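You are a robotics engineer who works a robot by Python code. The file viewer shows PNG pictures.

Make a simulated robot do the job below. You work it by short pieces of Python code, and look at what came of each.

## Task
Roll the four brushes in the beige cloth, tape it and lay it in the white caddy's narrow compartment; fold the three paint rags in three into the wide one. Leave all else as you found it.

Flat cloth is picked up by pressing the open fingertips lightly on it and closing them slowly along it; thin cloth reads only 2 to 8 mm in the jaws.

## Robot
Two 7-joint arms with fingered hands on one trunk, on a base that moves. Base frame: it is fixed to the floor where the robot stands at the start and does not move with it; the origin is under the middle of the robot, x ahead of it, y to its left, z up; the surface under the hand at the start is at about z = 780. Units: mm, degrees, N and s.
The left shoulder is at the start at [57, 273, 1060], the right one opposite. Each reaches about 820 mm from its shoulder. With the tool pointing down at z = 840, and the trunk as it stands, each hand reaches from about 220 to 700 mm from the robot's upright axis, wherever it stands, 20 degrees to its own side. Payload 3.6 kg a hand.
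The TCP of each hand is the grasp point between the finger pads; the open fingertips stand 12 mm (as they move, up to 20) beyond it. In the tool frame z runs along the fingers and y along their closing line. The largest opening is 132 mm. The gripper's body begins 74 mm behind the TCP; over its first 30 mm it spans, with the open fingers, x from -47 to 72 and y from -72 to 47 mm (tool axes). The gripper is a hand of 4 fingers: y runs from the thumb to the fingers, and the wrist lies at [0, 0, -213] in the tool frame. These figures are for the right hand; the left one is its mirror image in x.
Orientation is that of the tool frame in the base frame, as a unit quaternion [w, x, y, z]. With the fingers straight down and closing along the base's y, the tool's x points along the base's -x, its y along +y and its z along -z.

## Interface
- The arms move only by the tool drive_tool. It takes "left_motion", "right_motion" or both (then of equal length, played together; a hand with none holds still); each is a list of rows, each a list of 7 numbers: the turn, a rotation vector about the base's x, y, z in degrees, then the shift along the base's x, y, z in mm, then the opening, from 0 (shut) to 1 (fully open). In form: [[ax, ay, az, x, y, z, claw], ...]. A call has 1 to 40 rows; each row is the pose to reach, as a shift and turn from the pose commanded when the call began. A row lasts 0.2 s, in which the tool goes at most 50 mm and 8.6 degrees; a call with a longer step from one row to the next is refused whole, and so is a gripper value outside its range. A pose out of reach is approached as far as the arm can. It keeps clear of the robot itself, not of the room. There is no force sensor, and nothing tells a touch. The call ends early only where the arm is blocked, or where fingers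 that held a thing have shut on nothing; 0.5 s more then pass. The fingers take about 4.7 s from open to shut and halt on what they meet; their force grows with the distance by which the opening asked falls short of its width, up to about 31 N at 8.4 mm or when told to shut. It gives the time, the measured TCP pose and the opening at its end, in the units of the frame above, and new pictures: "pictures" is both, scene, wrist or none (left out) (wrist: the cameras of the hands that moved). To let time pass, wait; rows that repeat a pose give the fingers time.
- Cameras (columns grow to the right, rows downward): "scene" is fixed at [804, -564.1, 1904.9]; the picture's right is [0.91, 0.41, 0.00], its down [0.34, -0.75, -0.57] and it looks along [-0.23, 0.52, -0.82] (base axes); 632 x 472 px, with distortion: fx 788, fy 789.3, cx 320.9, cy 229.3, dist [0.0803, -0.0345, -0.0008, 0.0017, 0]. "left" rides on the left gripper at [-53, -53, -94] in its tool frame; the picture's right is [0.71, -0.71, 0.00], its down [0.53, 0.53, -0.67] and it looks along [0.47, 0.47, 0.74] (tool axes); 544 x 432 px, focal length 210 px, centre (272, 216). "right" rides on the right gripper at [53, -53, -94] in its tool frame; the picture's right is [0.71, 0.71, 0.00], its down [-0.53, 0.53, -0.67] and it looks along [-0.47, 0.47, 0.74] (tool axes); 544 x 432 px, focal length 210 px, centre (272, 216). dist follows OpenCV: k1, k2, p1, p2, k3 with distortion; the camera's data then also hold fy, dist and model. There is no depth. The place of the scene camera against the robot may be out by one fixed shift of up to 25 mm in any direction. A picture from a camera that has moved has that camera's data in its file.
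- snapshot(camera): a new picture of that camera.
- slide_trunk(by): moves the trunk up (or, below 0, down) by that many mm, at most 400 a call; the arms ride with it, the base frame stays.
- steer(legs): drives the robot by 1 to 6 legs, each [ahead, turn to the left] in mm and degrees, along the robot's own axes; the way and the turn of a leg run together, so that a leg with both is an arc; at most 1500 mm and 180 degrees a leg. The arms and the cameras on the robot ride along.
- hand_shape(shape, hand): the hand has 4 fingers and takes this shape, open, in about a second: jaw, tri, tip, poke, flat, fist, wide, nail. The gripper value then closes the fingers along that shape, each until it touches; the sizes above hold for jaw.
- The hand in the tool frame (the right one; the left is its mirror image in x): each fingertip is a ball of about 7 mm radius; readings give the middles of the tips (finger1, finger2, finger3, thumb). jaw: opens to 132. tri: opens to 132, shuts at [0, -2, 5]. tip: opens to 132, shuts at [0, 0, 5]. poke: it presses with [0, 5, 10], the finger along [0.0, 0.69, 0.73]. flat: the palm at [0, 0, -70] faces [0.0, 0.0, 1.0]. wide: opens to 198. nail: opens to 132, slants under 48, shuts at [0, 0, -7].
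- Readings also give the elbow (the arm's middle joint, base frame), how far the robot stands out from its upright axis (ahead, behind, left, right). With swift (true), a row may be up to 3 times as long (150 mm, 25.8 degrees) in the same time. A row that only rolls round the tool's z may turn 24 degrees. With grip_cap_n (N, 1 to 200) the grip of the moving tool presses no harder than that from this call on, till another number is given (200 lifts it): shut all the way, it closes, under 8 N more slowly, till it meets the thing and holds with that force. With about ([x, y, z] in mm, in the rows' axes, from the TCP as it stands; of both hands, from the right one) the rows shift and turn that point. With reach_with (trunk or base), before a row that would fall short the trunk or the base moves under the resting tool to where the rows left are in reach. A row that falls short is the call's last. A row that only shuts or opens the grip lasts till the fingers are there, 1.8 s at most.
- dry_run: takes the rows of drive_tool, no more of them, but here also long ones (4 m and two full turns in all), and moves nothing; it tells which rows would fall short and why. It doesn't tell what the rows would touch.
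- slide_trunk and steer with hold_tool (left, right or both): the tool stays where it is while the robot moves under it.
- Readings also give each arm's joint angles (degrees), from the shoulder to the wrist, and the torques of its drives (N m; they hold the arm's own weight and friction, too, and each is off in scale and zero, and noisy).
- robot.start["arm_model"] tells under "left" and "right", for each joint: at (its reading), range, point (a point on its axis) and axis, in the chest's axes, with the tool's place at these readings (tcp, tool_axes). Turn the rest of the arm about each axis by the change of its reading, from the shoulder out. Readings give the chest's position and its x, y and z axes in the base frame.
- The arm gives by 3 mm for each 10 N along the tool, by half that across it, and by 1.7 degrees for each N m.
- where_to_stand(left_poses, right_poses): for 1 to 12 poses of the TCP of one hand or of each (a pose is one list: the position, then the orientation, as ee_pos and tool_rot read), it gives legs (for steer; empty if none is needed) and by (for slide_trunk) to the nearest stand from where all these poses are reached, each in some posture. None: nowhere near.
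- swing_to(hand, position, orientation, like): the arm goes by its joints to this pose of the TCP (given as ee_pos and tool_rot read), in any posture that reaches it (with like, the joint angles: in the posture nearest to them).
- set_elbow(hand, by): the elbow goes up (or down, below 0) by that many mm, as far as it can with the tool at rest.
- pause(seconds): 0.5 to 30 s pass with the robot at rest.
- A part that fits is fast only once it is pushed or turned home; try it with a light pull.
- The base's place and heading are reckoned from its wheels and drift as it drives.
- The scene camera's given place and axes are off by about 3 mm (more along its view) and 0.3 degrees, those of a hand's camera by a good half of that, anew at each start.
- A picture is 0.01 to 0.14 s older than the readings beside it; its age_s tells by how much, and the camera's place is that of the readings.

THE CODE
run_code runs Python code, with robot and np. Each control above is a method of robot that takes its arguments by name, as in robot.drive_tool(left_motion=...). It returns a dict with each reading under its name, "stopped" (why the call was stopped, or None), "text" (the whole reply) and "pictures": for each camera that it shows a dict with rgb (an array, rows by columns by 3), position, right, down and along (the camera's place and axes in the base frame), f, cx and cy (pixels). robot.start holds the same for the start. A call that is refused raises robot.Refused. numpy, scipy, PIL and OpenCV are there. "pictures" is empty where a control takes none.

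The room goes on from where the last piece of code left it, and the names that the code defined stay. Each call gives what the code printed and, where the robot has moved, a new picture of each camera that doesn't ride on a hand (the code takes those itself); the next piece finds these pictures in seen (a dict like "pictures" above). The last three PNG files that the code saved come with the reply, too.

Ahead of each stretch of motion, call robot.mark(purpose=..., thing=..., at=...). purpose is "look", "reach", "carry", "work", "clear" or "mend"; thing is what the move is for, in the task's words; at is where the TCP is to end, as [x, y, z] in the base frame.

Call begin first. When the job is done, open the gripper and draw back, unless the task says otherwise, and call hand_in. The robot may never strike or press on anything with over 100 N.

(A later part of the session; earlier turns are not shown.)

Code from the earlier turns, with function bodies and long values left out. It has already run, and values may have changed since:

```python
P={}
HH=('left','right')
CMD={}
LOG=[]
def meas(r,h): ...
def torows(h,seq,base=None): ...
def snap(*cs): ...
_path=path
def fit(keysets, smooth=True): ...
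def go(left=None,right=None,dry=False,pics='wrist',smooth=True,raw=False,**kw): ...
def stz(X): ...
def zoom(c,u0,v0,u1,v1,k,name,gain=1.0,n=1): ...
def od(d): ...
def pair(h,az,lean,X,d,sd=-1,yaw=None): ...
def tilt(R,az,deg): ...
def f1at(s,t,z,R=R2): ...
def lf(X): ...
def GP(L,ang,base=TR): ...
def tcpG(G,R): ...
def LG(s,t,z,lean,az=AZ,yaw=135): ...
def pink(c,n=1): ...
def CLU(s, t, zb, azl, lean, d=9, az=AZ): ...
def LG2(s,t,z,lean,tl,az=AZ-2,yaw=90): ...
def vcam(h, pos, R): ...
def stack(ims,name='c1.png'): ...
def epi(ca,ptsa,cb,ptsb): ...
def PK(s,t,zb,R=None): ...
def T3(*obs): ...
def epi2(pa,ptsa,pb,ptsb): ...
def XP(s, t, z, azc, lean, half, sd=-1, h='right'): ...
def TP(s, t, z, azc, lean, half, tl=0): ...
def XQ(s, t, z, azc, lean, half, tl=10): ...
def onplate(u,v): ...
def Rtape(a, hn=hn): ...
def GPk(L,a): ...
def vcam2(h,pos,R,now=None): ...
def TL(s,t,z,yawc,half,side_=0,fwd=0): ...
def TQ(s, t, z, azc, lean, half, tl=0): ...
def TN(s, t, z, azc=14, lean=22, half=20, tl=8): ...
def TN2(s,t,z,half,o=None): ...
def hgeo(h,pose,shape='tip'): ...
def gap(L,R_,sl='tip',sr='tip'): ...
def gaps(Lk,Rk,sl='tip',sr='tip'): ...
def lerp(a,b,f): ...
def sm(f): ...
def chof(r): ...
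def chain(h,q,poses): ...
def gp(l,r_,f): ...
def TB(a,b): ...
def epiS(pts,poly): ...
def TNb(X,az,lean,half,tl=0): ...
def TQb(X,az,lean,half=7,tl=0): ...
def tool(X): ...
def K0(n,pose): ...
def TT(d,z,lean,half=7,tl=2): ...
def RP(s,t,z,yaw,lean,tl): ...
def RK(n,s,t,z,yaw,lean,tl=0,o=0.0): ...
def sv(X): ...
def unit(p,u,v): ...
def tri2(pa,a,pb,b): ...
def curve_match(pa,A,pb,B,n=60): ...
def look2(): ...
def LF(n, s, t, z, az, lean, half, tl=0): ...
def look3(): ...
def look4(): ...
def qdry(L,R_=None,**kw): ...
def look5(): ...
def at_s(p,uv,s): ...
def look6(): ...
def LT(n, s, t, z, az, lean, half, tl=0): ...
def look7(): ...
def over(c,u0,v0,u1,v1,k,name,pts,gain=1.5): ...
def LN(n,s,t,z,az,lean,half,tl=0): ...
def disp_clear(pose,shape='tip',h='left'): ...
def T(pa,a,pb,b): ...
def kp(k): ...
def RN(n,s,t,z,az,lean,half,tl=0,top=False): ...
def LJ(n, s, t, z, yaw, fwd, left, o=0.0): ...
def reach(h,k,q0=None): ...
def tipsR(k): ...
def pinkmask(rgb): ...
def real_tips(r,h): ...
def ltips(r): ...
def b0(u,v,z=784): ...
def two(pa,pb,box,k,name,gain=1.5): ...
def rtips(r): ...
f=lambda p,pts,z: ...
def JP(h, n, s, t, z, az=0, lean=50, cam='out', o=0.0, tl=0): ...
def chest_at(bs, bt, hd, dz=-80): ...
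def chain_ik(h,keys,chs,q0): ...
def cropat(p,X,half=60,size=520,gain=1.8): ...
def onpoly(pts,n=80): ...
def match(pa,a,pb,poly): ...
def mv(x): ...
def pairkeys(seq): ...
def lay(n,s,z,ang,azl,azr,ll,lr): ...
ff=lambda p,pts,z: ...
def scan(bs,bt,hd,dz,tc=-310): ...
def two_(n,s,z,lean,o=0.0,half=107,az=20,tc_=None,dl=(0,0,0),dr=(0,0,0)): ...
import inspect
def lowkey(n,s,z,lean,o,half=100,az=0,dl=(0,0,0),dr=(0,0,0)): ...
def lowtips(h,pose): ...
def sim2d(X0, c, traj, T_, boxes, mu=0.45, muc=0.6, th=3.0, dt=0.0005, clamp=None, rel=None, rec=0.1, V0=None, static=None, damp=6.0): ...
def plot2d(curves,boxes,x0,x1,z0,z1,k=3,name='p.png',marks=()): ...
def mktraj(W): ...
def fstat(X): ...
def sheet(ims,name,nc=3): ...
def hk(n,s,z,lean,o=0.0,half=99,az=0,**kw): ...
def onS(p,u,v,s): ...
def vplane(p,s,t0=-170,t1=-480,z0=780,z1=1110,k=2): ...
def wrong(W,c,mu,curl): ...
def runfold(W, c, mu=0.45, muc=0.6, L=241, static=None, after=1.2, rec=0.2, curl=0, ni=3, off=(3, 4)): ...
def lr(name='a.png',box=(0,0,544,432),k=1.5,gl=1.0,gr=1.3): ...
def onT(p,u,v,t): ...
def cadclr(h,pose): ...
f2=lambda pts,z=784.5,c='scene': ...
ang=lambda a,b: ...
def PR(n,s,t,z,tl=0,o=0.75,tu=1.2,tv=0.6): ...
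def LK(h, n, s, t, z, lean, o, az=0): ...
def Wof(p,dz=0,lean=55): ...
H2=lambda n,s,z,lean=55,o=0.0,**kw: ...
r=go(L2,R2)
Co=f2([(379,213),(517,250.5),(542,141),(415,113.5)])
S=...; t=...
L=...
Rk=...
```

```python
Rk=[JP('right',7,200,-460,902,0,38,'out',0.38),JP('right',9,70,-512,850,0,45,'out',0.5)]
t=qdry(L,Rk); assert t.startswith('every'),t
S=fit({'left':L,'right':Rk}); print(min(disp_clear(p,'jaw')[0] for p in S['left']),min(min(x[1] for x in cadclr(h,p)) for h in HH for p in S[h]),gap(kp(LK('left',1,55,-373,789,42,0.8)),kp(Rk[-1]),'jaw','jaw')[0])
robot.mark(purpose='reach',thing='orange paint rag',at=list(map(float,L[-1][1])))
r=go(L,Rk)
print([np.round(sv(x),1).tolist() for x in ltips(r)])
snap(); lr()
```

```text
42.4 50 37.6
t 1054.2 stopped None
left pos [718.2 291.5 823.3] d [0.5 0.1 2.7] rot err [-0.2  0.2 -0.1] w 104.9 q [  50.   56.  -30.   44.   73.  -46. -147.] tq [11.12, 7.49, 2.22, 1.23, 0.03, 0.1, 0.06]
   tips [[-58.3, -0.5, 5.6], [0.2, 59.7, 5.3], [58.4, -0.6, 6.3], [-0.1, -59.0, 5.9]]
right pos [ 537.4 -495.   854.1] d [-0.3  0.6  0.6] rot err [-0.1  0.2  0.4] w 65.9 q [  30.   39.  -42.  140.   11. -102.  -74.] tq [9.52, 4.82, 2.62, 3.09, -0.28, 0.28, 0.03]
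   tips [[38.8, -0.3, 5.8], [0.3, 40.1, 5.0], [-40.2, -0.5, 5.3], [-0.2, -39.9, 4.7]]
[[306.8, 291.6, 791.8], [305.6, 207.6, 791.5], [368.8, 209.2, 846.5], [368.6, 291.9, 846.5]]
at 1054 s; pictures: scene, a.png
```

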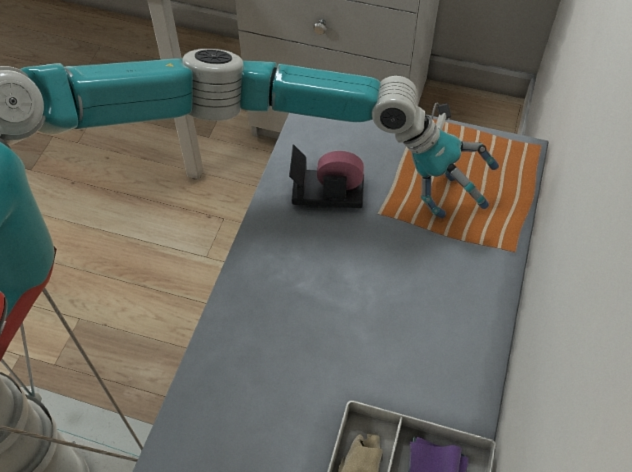

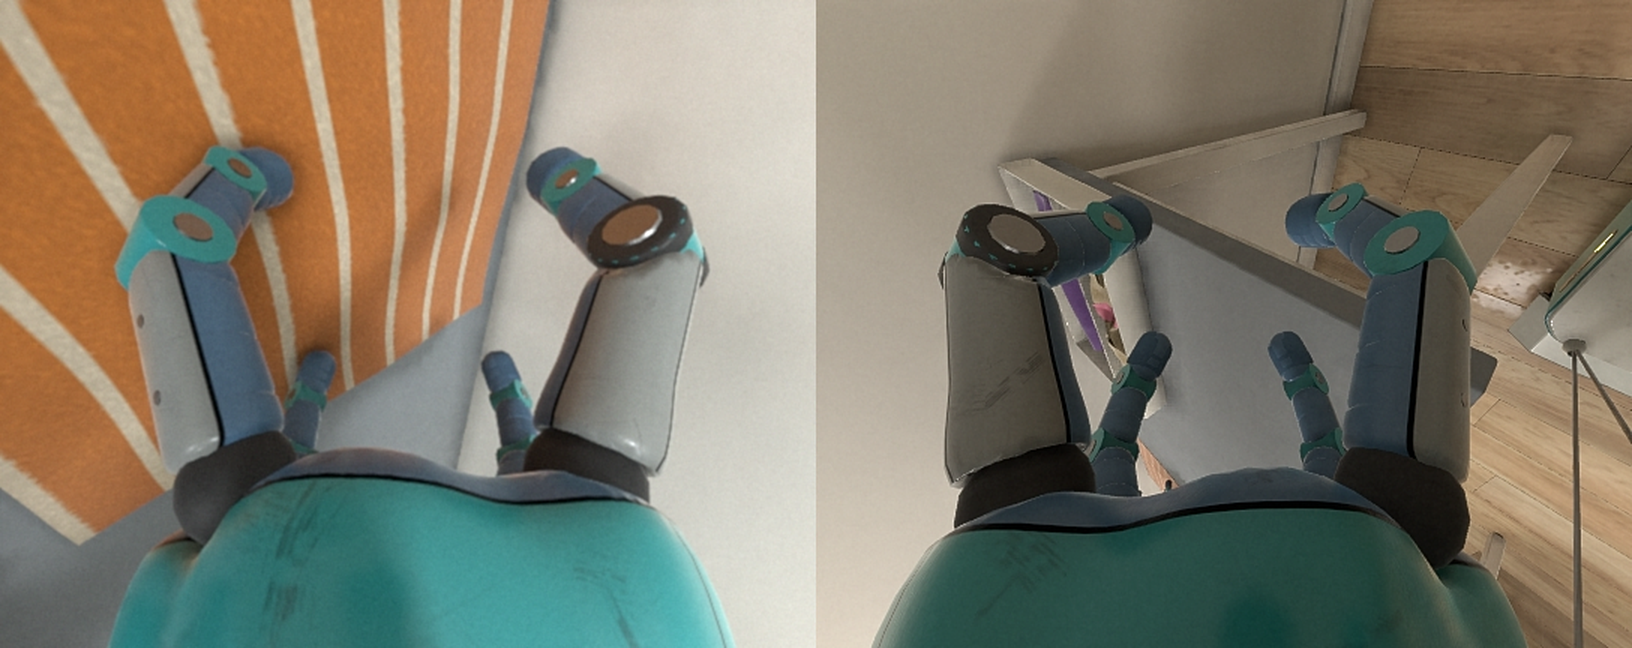

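```python
D=[LK('left',11,300,-48,789.0,42,0.8)]
t=qdry(D,None); assert t.startswith('every'),t
robot.mark(purpose='carry',thing='orange paint rag',at=list(map(float,D[-1][1])))
r=go(D,None)
print([np.round(sv(x),1).tolist() for x in ltips(r)])
snap(); zoom('scene',270,170,570,440,4,'a.png',1.0,4)
```

```text
t 1057.0 stopped None
left pos [746.7  -4.6 824.3] d [0.7 0.7 3.3] rot err [-0.4  0.2 -0.2] w 105.3 q [ 52.  40. -42.  80.  34. -64. -92.] tq [11.51, 3.05, 2.84, 1.63, 0.49, 0.12, 0.05]
   tips [[-58.3, -0.5, 5.6], [0.2, 59.7, 5.3], [58.4, -0.6, 6.3], [-0.1, -59.0, 5.9]]
[[302.2, -6.0, 792.6], [300.9, -89.9, 792.6], [364.0, -88.2, 847.7], [364.0, -5.5, 847.3]]
at 1057 s; pictures: scene, a.png
```

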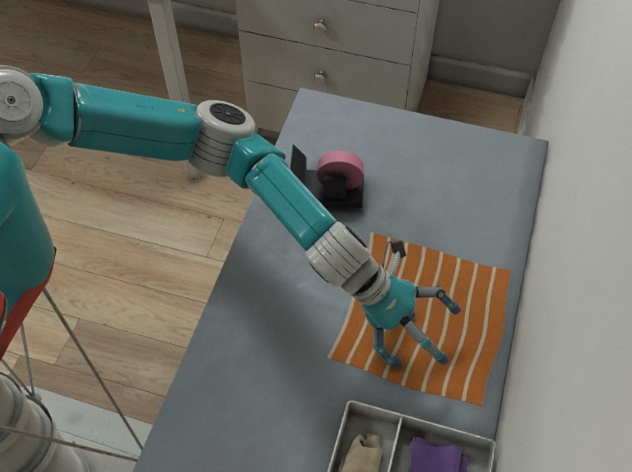

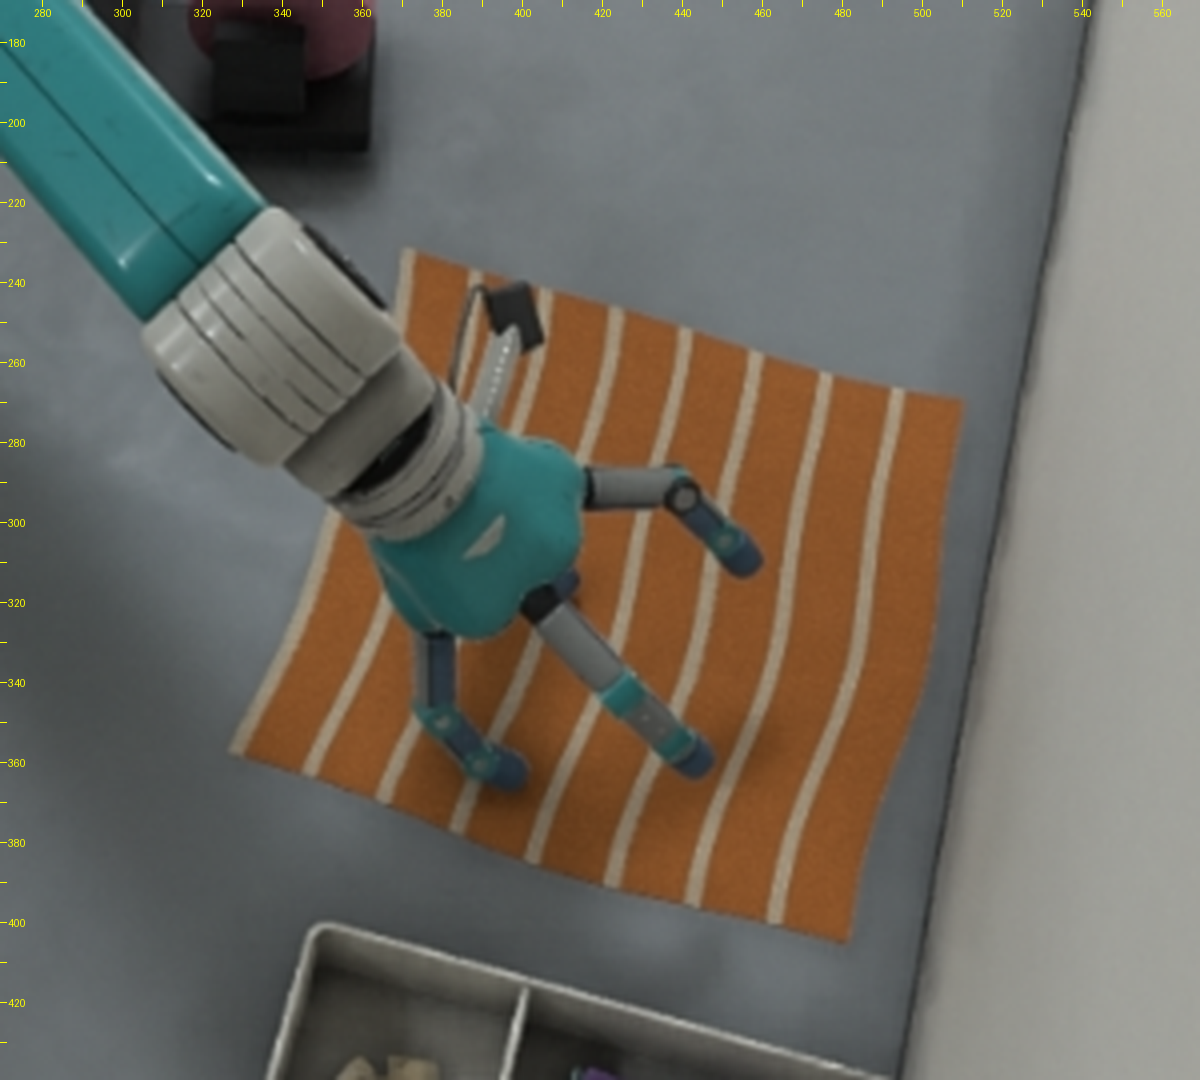

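```python
Co=f2([(327,357),(482,405),(510.5,269.5),(370,231)]); print(Co.round(1),Co.mean(0),'far bulge',f2([(501,338)]).round(),'near mid',f2([(350,300)]).round())
D=[LK('left',4,200,-60,789.3,42,0.8),LK('left',4,104,-76,789.1,42,0.8),LK('left',3,85,-130,789.0,42,0.8),LK('left',7,84,-330,788.8,42,0.8)]
S=fit({'left':D})
for p in S['left']:
    lt=np.array(lowtips('left',p)[:2]).mean(0); print(lt.round(), (Co[1]-[300,-48]+lt[:2]).round(), disp_clear(p,'jaw')[0])
t=qdry(D,None); print(t[:100])
```

```text
[[ 193.1 -110.7]
 [ 436.5 -115.9]
 [ 438.2  133.1]
 [ 194.6  138.8]] [315.6    11.325] far bulge [[445.   3.]] near mid [[199.  -3.]]
[275. -50. 789.] [ 412. -118.] 127.1
[250. -54. 789.] [ 386. -121.] 119.3
[225. -56. 789.] [ 362. -124.] 116.2
[200. -60. 789.] [ 336. -128.] 117.9
[173. -62. 789.] [ 310. -130.] 120.7
[144. -65. 789.] [ 280. -133.] 123.1
[119. -69. 789.] [ 256. -137.] 126.9
[104. -76. 789.] [ 240. -144.] 133.8
[ 96. -90. 789.] [ 232. -157.] 147.0
[  89. -108.  789.] [ 226. -176.] 166.1
[  85. -130.  789.] [ 222. -198.] 187.6
[  83. -152.  789.] [ 220. -220.] 210.2
[  81. -177.  789.] [ 218. -245.] 234.7
[  79. -204.  789.] [ 216. -271.] 261.1
[  78. -232.  789.] [ 214. -300.] 289.5
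[  79. -262.  789.] [ 216. -330.] 319.9
[  81. -295.  789.] [ 218. -363.] 352.5
[  84. -330.  789.] [ 220. -398.] 387.3
every row is in reach
left fingertips at the last pose, as now bent (base frame): [[531.0, -271.0, 7
at 1057 s; pictures: scene
```

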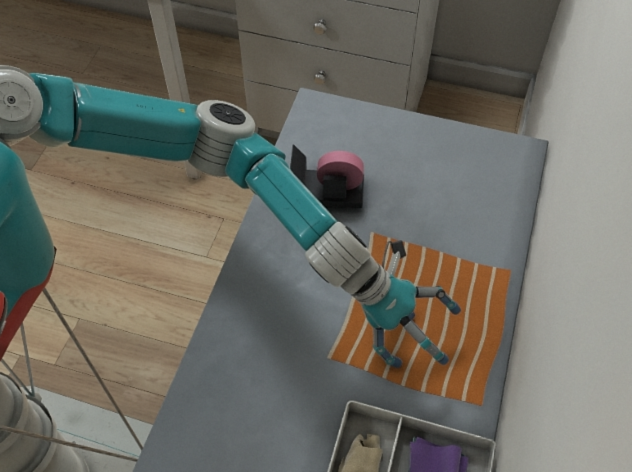

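```python
D=[LK('left',4,200,-59,789.3,42,0.8),LK('left',4,100,-72,789.1,42,0.8),LK('left',3,83,-125,789.0,42,0.8),LK('left',3,82,-220,788.9,42,0.8),LK('left',5,82,-350,788.8,42,0.8)]
t=qdry(D,None); assert t.startswith('every'),t
robot.mark(purpose='carry',thing='orange paint rag',at=list(map(float,D[-1][1])))
r=go(D,None)
print([np.round(sv(x),1).tolist() for x in ltips(r)])
snap(); lr(); zoom('scene',100,300,380,472,4,'b.png',1.2,4)
```

```text
t 1061.3 stopped None
left pos [ 563.2 -329.4  823.5] d [0.2 0.3 2.7] rot err [-0.6  0.4 -0.2] w 106.5 q [  53.    5.  -60.  100.    6. -103.  -59.] tq [8.54, -2.2, 1.84, 1.33, 0.4, 0.29, 0.1]
   tips [[-58.3, -0.5, 5.6], [-0.1, 60.3, 6.2], [58.4, -0.6, 6.3], [-0.1, -59.0, 5.9]]
[[83.6, -308.3, 791.8], [82.3, -392.5, 790.9], [145.5, -390.5, 846.9], [145.5, -307.8, 846.3]]
at 1061 s; pictures: scene, a.png, b.png
```

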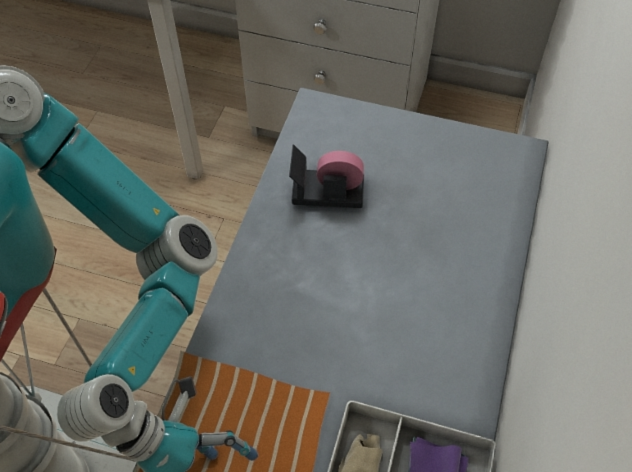

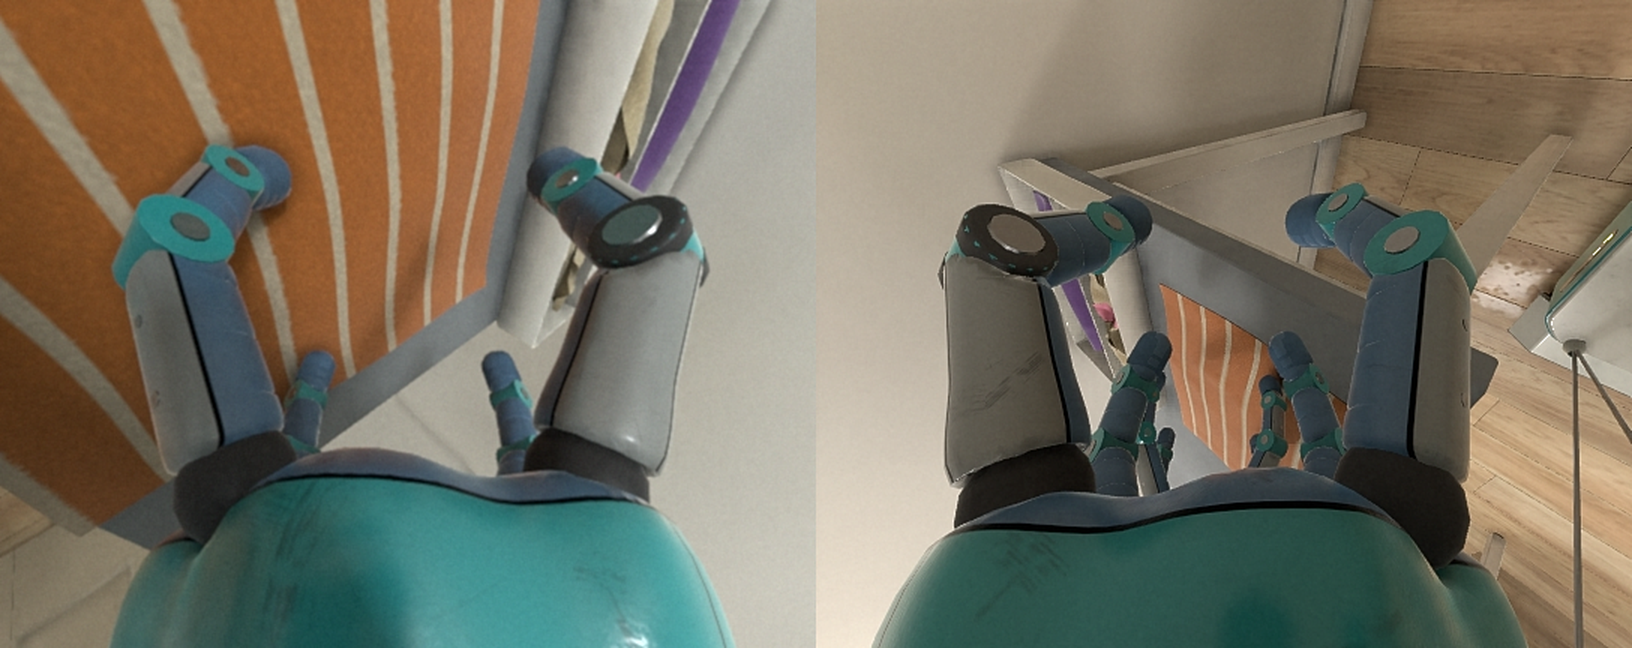

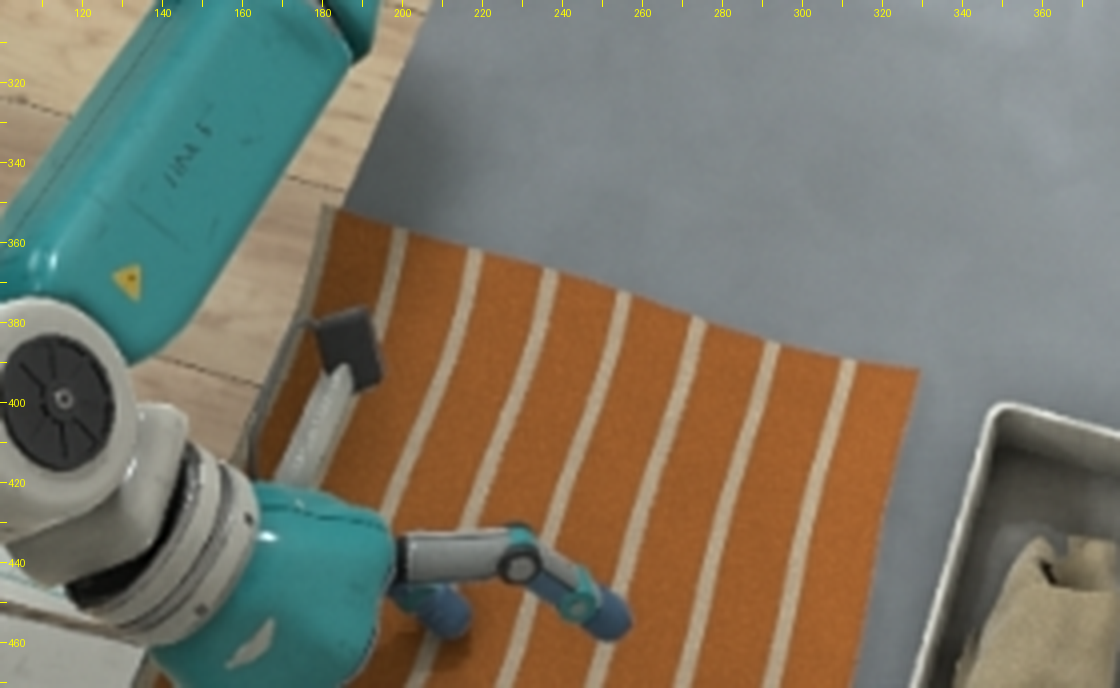

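```python
print(f2([(180,350),(329,391.5),(312,470),(160,410)]).round(1).tolist())
print('L',f2([(56,359),(323,191),(0,322)],784.5,'left').round(1).tolist(),'edge',f2([(65,351),(100,366)],782.5,'left').round(1).tolist())
print('R',f2([(230,189),(352,267)],784,'right').round(1).tolist())
```

```text
[[-30.0, -167.3], [212.5, -164.2], [223.7, -284.3], [-19.6, -266.2]]
L [[-22.5, -417.8], [224.3, -415.6], [-17.4, -372.3]] edge [[-18.4, -418.5], [-17.9, -455.6]]
R [[221.0, -408.2], [28.2, -413.8]]
at 1061 s; pictures: none, as the robot has not moved
```

```python
D=[LK('left',4,57.5,-378,788.8,42,0.8,-2.2)]
t=qdry(D,None); assert t.startswith('every'),t
print(gap(kp(D[-1]),CMD['right'],'jaw','jaw')[0])
robot.mark(purpose='carry',thing='orange paint rag',at=list(map(float,D[-1][1])))
r=go(D,None,pics='none')
snap(); lr('a.png'); zoom('scene',100,300,380,472,4,'b.png',1.2,4)
```

```text
31.9
t 1062.5 stopped None
left pos [ 542.7 -361.6  823. ] d [ 0.8 -0.3  2.2] rot err [-0.5  0.3 -0.1] w 105.3 q [  53.    1.  -62.   99.    5. -105.  -58.] tq [8.5, -2.92, 2.04, 2.0, 0.51, -0.06, 0.02]
   tips [[-58.3, -0.5, 5.6], [-0.5, 60.7, 4.6], [58.4, -0.6, 6.3], [-0.1, -59.0, 5.9]]
at 1063 s; pictures: scene, a.png, b.png
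```

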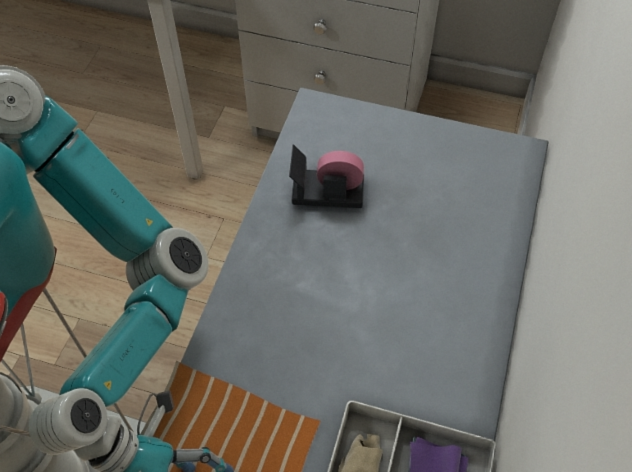

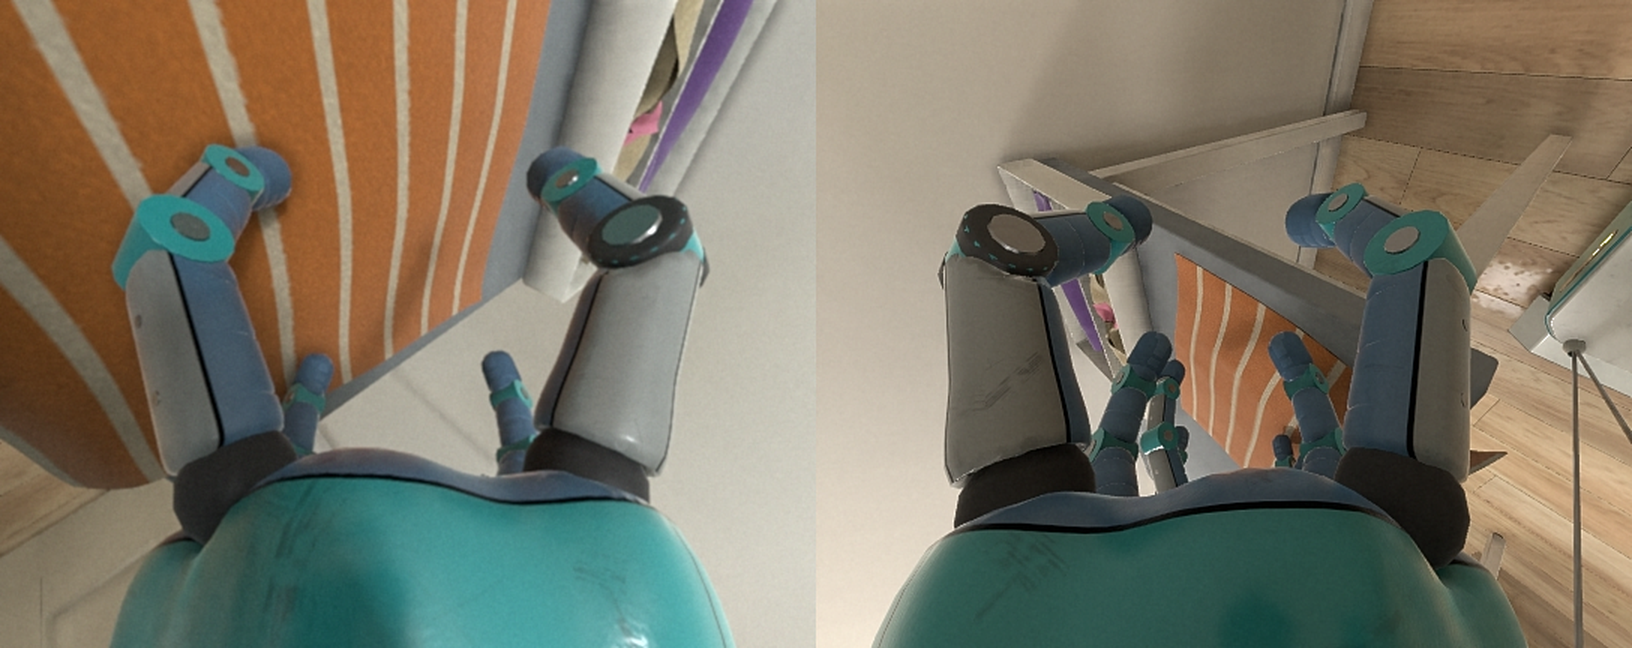

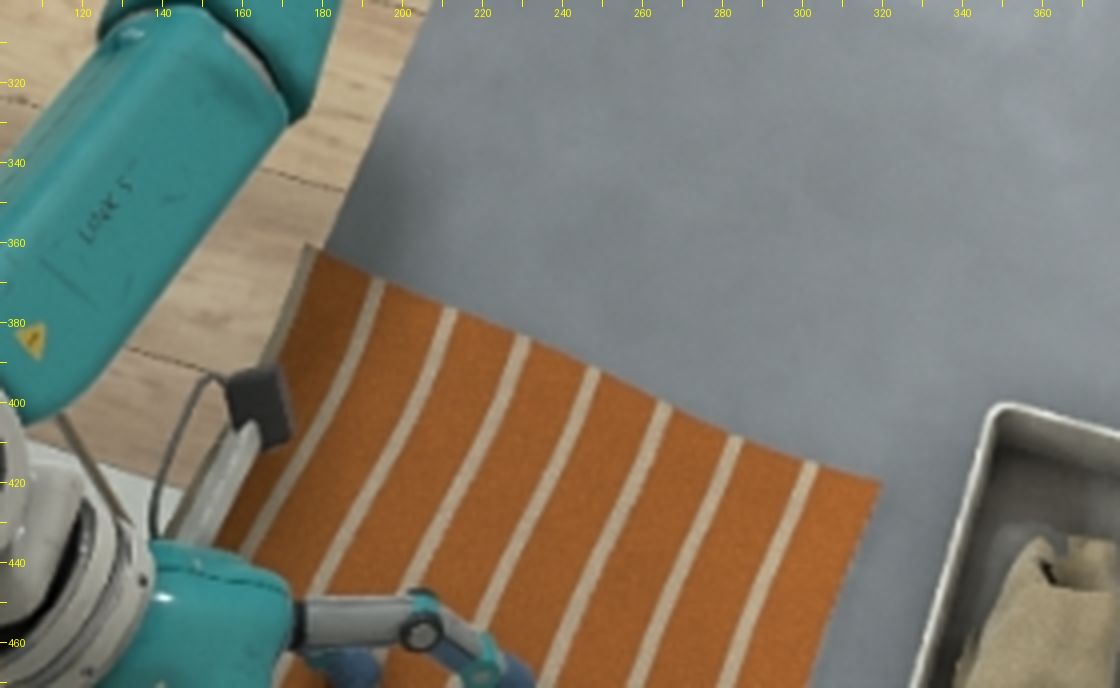

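```python
A=f2([(176,360),(319.5,420),(302,470),(164,390)]); print(A.round(1).tolist(),ang(A[0],A[1]))
print('L',f2([(321,200),(100,324),(215,268)],784.5,'left').round(1).tolist())
print('R',f2([(240,168),(352,244)],784,'right').round(1).tolist(),'corner',onT(P['right'],461,301,-432),onT(P['right'],461,301,-436))
```

```text
[[-29.2, -184.8], [212.0, -211.0], [210.1, -288.6], [-26.8, -235.5]] -6.2
L [[196.0, -461.0], [-22.8, -436.2], [53.7, -455.3]]
R [[190.8, -455.0], [36.2, -441.7]] corner [ -48. -432.  767.] [ -47. -436.  771.]
at 1063 s; pictures: none, as the robot has not moved
```

```python
robot.mark(purpose='clear',thing='orange paint rag',at=list(map(float,CMD['left'][0]+np.array([0,0,62]))))
r=robot.slide_trunk(by=62); LOG.append(r); print(r['stopped'],r['trunk travel left (down, up)'])
for h in HH:
    p,R_=meas(r,h); print(h,np.round(p-CMD[h][0],1))
```

```text
None [-436.0, 239.0]
left [ 0.7  0.1 61.1]
right [ 0.5  0.2 61.4]
at 1064 s; pictures: scene
```

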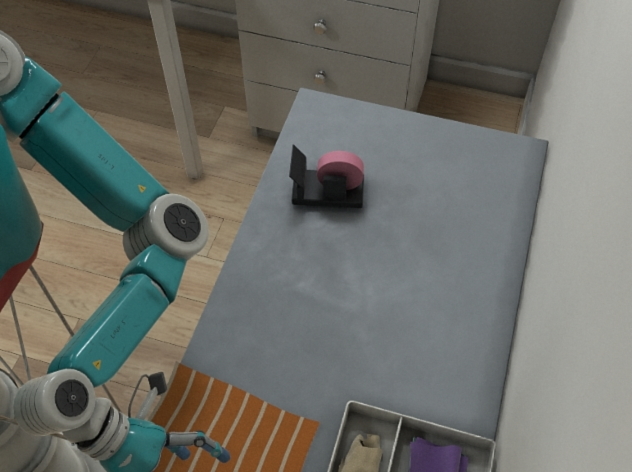

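```python
for h in HH: CMD[h][0]=CMD[h][0]+np.array([0,0,62.])
L=[LK('left',8,24,-226,812,42,0.5,-3),LK('left',3,20,-220,788.8,42,0.5,-3)]
Rk=[JP('right',3,58,-495,895,0,45,'out',0.5),LK('right',5,8,-412,812,42,0.5,-3),LK('right',3,4,-405,787.5,42,0.5,-3)]
L2=[LK('left',4,0,-220,788.8,42,0.5,2.6)]; R2=[LK('right',4,3,-405,787.5,42,0.5,2.6)]
S=fit({'left':L,'right':Rk}); print(min(gap(a,b,'jaw','jaw')[0] for a,b in zip(S['left'],S['right'])),[lowtips(h,S[h][-1]) for h in HH])
t=qdry(L+L2,Rk+R2); assert t.startswith('every'),t
robot.mark(purpose='mend',thing='orange paint rag',at=list(map(float,L2[-1][1])))
r=go(L,Rk,pics='none')
r=go(L2,R2)
print([np.round(sv(x),1).tolist() for x in ltips(r)]); print([np.round(sv(x),1).tolist() for x in rtips(r)])
snap(); lr(); zoom('scene',100,320,380,472,4,'b.png',1.2,4)
```

```text
58.3 [[[18, -248, 789], [22, -192, 789], [60, -250, 827], [64, -194, 827]], [[2, -433, 788], [6, -377, 788], [48, -379, 825], [44, -435, 825]]]
t 1066.6 stopped None
left pos [ 476.9 -210.1  812.3] d [ 0.2 -0.6  0.9] rot err [-0.5  0.2  0.1] w 65.1 q [ 39.  30. -73. 124.   2. -97. -50.] tq [7.17, 1.35, 2.65, 2.64, 0.33, -0.18, 0.1]
   tips [[-39.1, -0.6, 5.4], [-0.5, 38.6, 4.5], [39.7, 0.5, 5.1], [0.3, -39.0, 5.1]]
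right pos [ 481.1 -394.4  811.9] d [-0.3  0.7  1.8] rot err [ 0.1 -0.2  0.3] w 65.5 q [  34.   24.  -70.  123.   -3. -102.  -53.] tq [8.23, 1.33, 1.68, 3.27, 0.07, -0.03, 0.02]
   tips [[38.8, -0.2, 4.9], [0.0, 39.1, 5.3], [-40.2, -0.5, 5.3], [-0.2, -39.9, 4.7]]
t 1067.9 stopped None
left pos [ 456.7 -209.9  812.2] d [0.1 0.1 0.8] rot err [-0.5 -0.1 -0.1] w 65.1 q [  37.   27.  -74.  125.   -1. -104.  -46.] tq [6.28, 0.12, 1.97, 2.81, 0.25, -0.14, 0.21]
   tips [[-39.1, -0.6, 5.4], [-0.5, 38.6, 4.5], [39.7, 0.5, 5.1], [0.3, -39.0, 5.1]]
right pos [ 479.3 -392.4  811.8] d [-0.9  1.1  1.7] rot err [-0.2  0.1  0.3] w 65.5 q [ 35.  27. -71. 125.  -2. -98. -56.] tq [7.97, 2.55, 1.41, 3.04, 0.27, -0.04, -0.03]
   tips [[38.8, -0.2, 4.9], [0.0, 39.1, 5.3], [-40.2, -0.5, 5.3], [-0.2, -39.9, 4.7]]
[[-0.0, -191.9, 789.8], [1.4, -246.9, 790.6], [43.0, -246.3, 827.2], [40.6, -190.6, 826.8]]
[[4.3, -431.4, 790.0], [1.5, -376.3, 789.3], [43.4, -373.6, 827.0], [45.5, -429.7, 827.3]]
at 1068 s; pictures: scene, a.png, b.png
```

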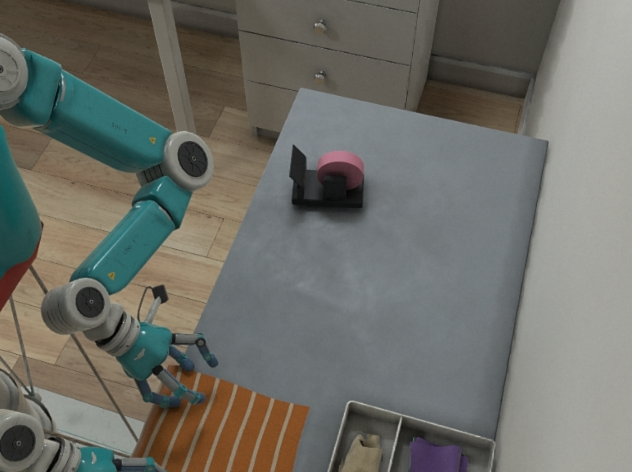

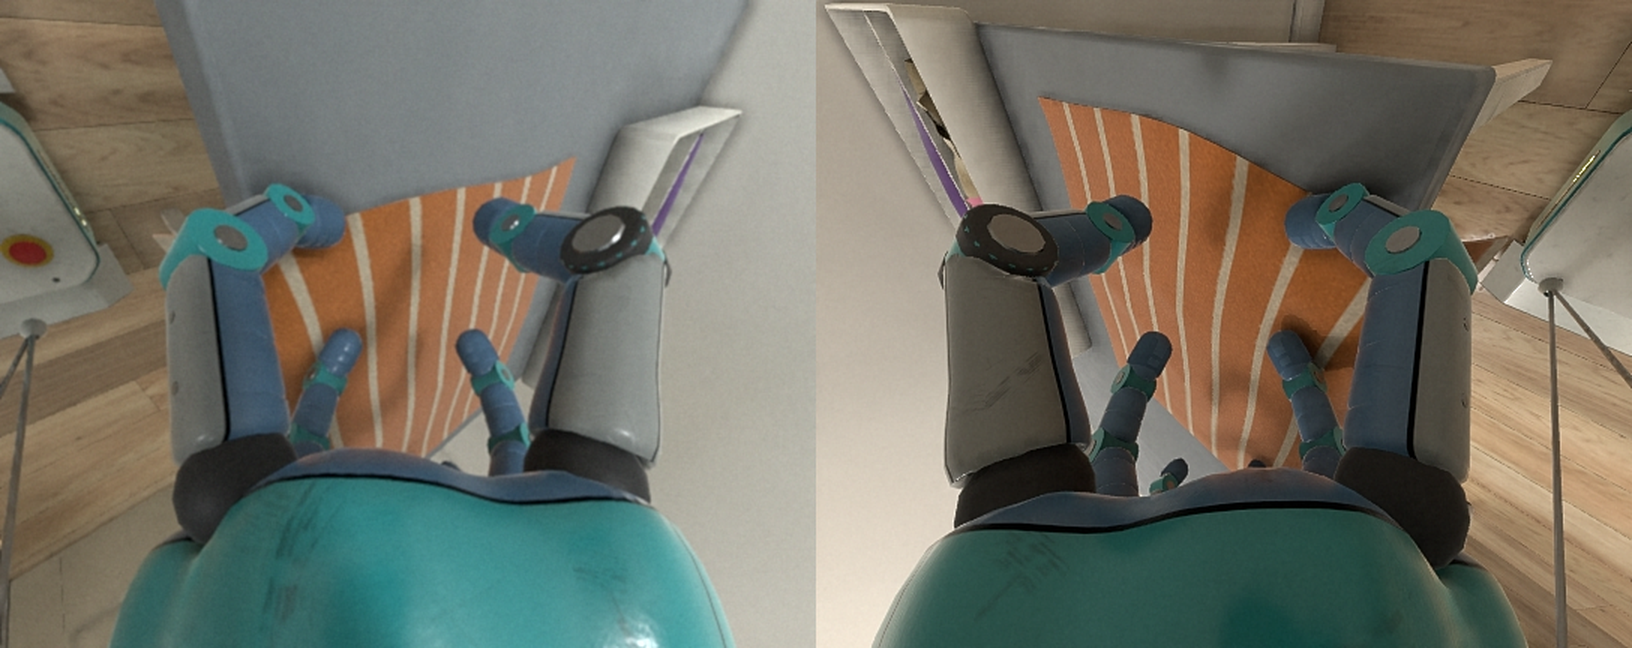

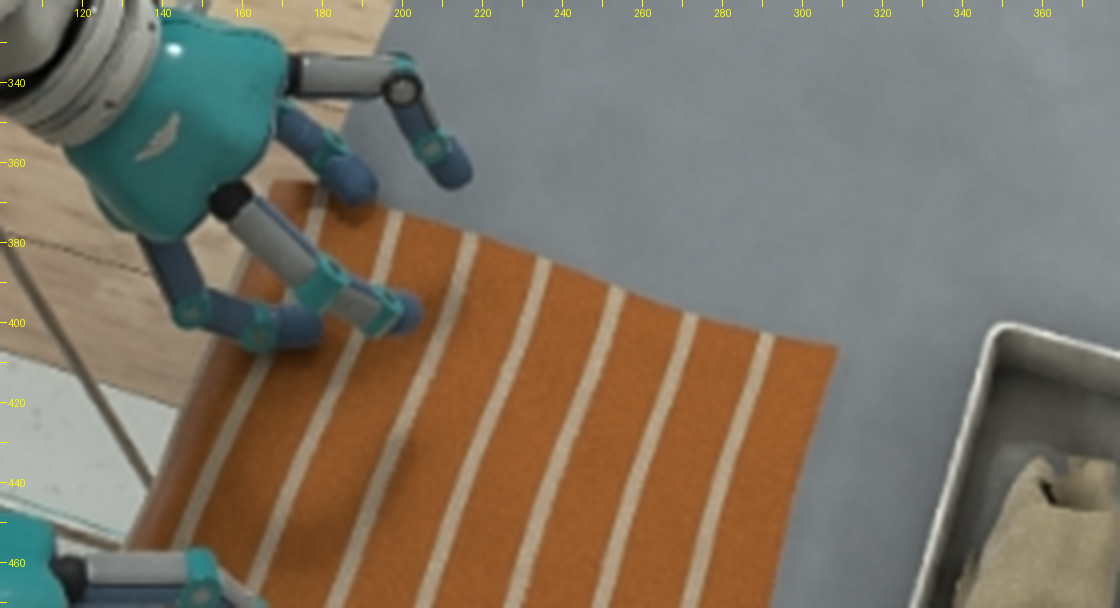

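```python
print(f2([(309,406),(199,372),(292,470)]).round(1).tolist())
print('NL',T(P['left'],(101,156),P['scene'],(167.5,364.5)),'NR',onT(P['right'],461,158,-436),onT(P['right'],461,158,-439))
print('R',f2([(148,65),(315,123)],784,'right').round(1).tolist(),'L',f2([(382,104),(232,142)],784.5,'left').round(1).tolist())
PL0,PR0=P['left'],P['right']
```

```text
[[190.6, -195.0], [12.5, -192.9], [196.5, -292.8]]
NL (array([ -44.4, -188.9,  767.3]), np.float64(0.2)) NR [ -45. -436.  758.] [ -44. -439.  767.]
R [[196.1, -442.4], [18.6, -440.6]] L [[188.8, -192.7], [12.3, -190.3]]
at 1068 s; pictures: none, as the robot has not moved
```

```python
L=[LK('left',2,-4,-219,802,43,0.5,2),LK('left',4,-53,-217,793,48,0.52),LK('left',5,-59,-216,753,55,0.53),LK('left',4,-34,-216,749.5,55,0.53)]
Rk=[LK('right',2,-1,-406,801,43,0.5,2),LK('right',4,-54,-411,792,48,0.52),LK('right',5,-59,-413,750,55,0.53),LK('right',4,-33,-413,747,55,0.53)]
t=qdry(L,Rk); print(t[:200]); assert t.startswith('every')
S=fit({'left':L,'right':Rk}); print([lowtips('left',p)[0][::2] for p in S['left']])
robot.mark(purpose='reach',thing='orange paint rag',at=list(map(float,L[-1][1])))
r=go(L,Rk)
print([np.round(sv(x)).tolist() for x in ltips(r)]); print([np.round(sv(x)).tolist() for x in rtips(r)])
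snap()
sheet([zoom('left',130,60,420,330,3,None,1.2),zoom('right',124,60,414,330,3,None,1.4)],'a.png',2)
```

```text
every row is in reach
left fingertips at the last pose, as now bent (base frame): [[404.0, -185.0, 750.0], [410.0, -239.0, 751.0], [441.0, -236.0, 796.0], [435.0, -181.0, 796.0]]
right fingertips at t
[[0, 798], [-3, 802], [-12, 801], [-28, 799], [-44, 796], [-53, 793], [-55, 787], [-57, 778], [-59, 767], [-59, 758], [-59, 753], [-57, 752], [-51, 750], [-43, 750], [-34, 750]]
t 1071.5 stopped None
left pos [ 417.6 -211.1  776.1] d [-0.2  0.1 -0.6] rot err [-0.2  0.4 -0.1] w 69.0 q [  30.   27.  -88.  123.  -26. -101.  -41.] tq [6.42, 0.07, 2.03, 4.23, -0.47, -0.09, 0.16]
   tips [[-41.0, 0.3, 4.5], [-0.2, 40.8, 4.6], [40.8, -0.4, 5.2], [0.2, -40.9, 4.6]]
right pos [ 440.9 -406.6  774.7] d [0.2 0.2 0.5] rot err [-0.2  0.4  0.2] w 69.0 q [ 29.  27. -86. 122. -27. -97. -44.] tq [7.93, 0.62, 1.62, 4.29, -0.39, 0.01, -0.04]
   tips [[41.4, 0.4, 4.7], [-0.4, 41.0, 4.8], [-41.3, 0.2, 4.1], [0.2, -41.6, 5.7]]
[[-34.0, -187.0, 750.0], [-34.0, -245.0, 750.0], [-0.0, -244.0, 797.0], [-1.0, -187.0, 797.0]]
[[-33.0, -442.0, 748.0], [-33.0, -384.0, 748.0], [0.0, -383.0, 796.0], [2.0, -442.0, 795.0]]
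at 1072 s; pictures: scene, a.png
```

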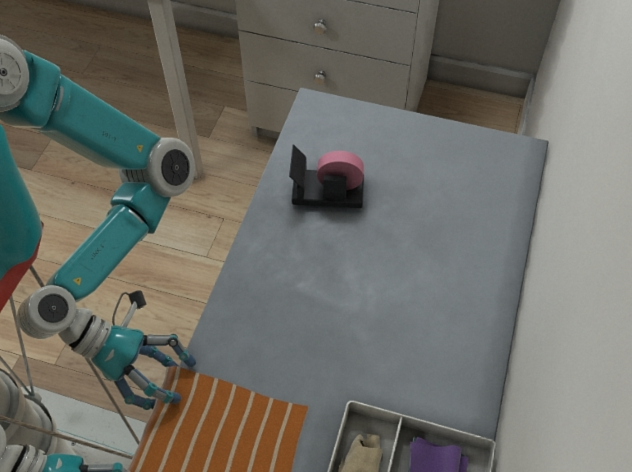

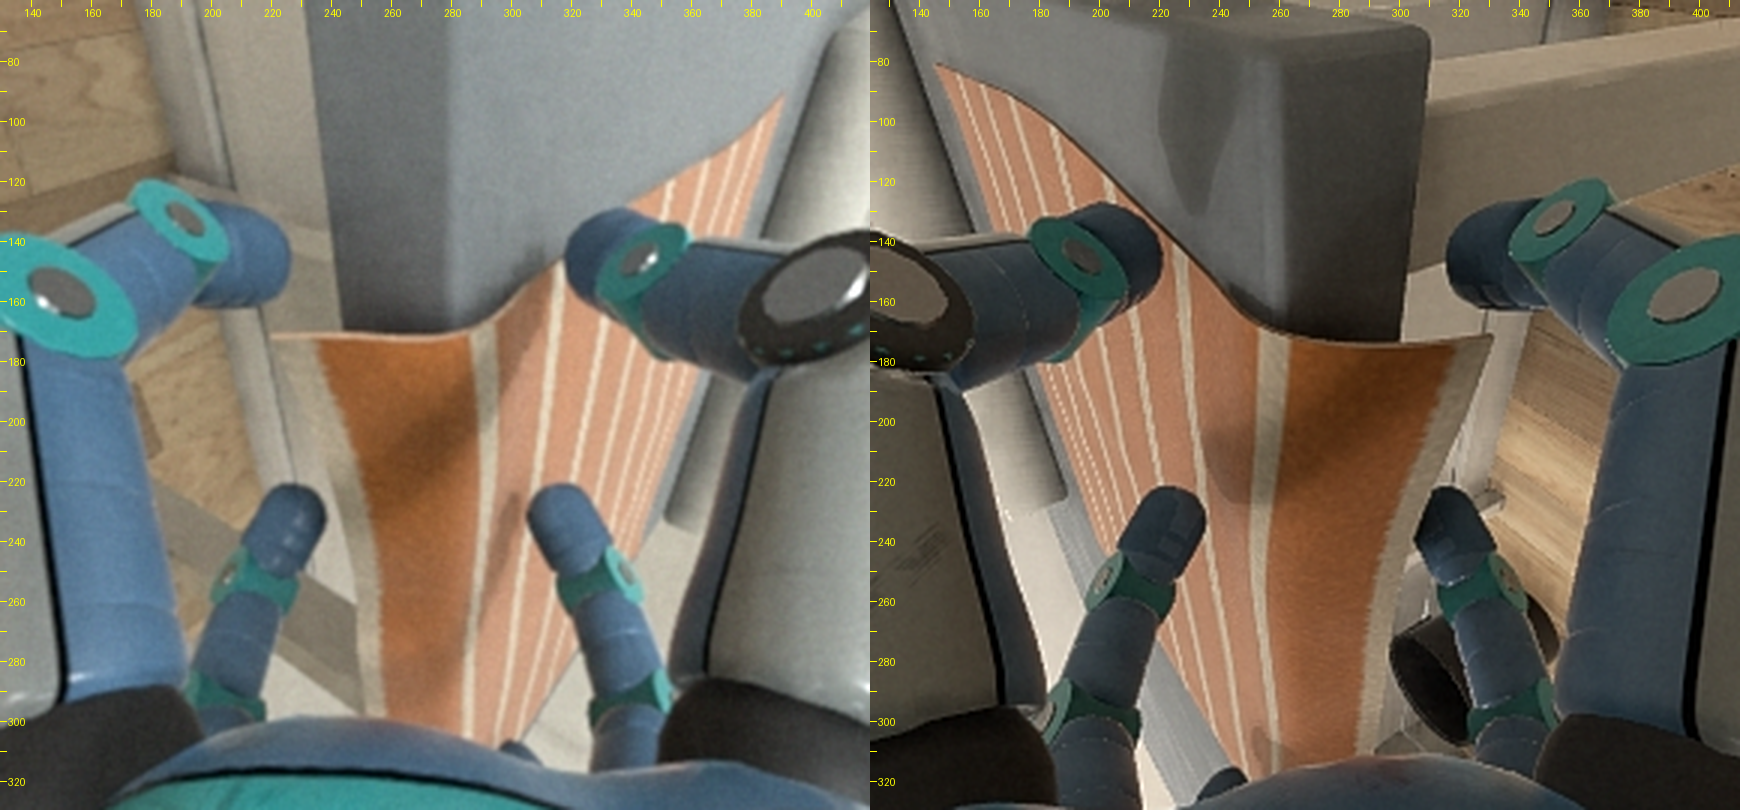

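```python
L=[LK('left',5,-33,-216.5,760,55,0.35),LK('left',6,-33,-215.5,780,55,0.15),LK('left',4,-33,-215.5,787,55,0.0)]
Rk=[LK('right',5,-33,-412.5,758,55,0.35),LK('right',6,-33,-413.5,778,55,0.15),LK('right',4,-33,-413.5,785,55,0.0)]
L.append((1,)+L[-1][1:]); Rk.append((1,)+Rk[-1][1:])
t=qdry(L,Rk); assert t.startswith('every'),t
robot.mark(purpose='reach',thing='orange paint rag',at=list(map(float,L[-1][1])))
r=go(L,Rk,grip_cap_n=15)
snap()
sheet([zoom('left',130,60,420,330,3,None,1.2),zoom('right',124,60,414,330,3,None,1.4)],'a.png',2)
zoom('scene',100,330,320,472,5,'b.png',1.2,3)
```

```text
t 1076.0 stopped None
left pos [ 405.2 -212.8  793.8] d [ 0.6 -0.7 -0.1] rot err [-0.3  0.3 -0.3] w 10.1 q [  30.   27.  -89.  127.  -27. -105.  -43.] tq [5.64, 0.98, 2.22, 3.94, -0.33, -0.35, 0.15]
   tips [[-6.2, 0.1, 3.2], [-0.9, 7.3, 3.5], [7.2, -0.3, 2.1], [-0.1, -8.9, 3.2]]
right pos [ 426.4 -408.3  792.1] d [-0.3  0.6  0.2] rot err [-0.2  0.3  0.3] w 0.0 q [  29.   27.  -87.  126.  -28. -101.  -46.] tq [7.73, 2.59, 1.5, 4.22, -0.51, -0.26, -0.01]
   tips [[8.3, -0.3, 8.4], [0.4, 6.7, 10.0], [-5.8, -0.1, 10.0], [0.3, -6.0, 6.2]]
at 1076 s; pictures: scene, a.png, b.png
```

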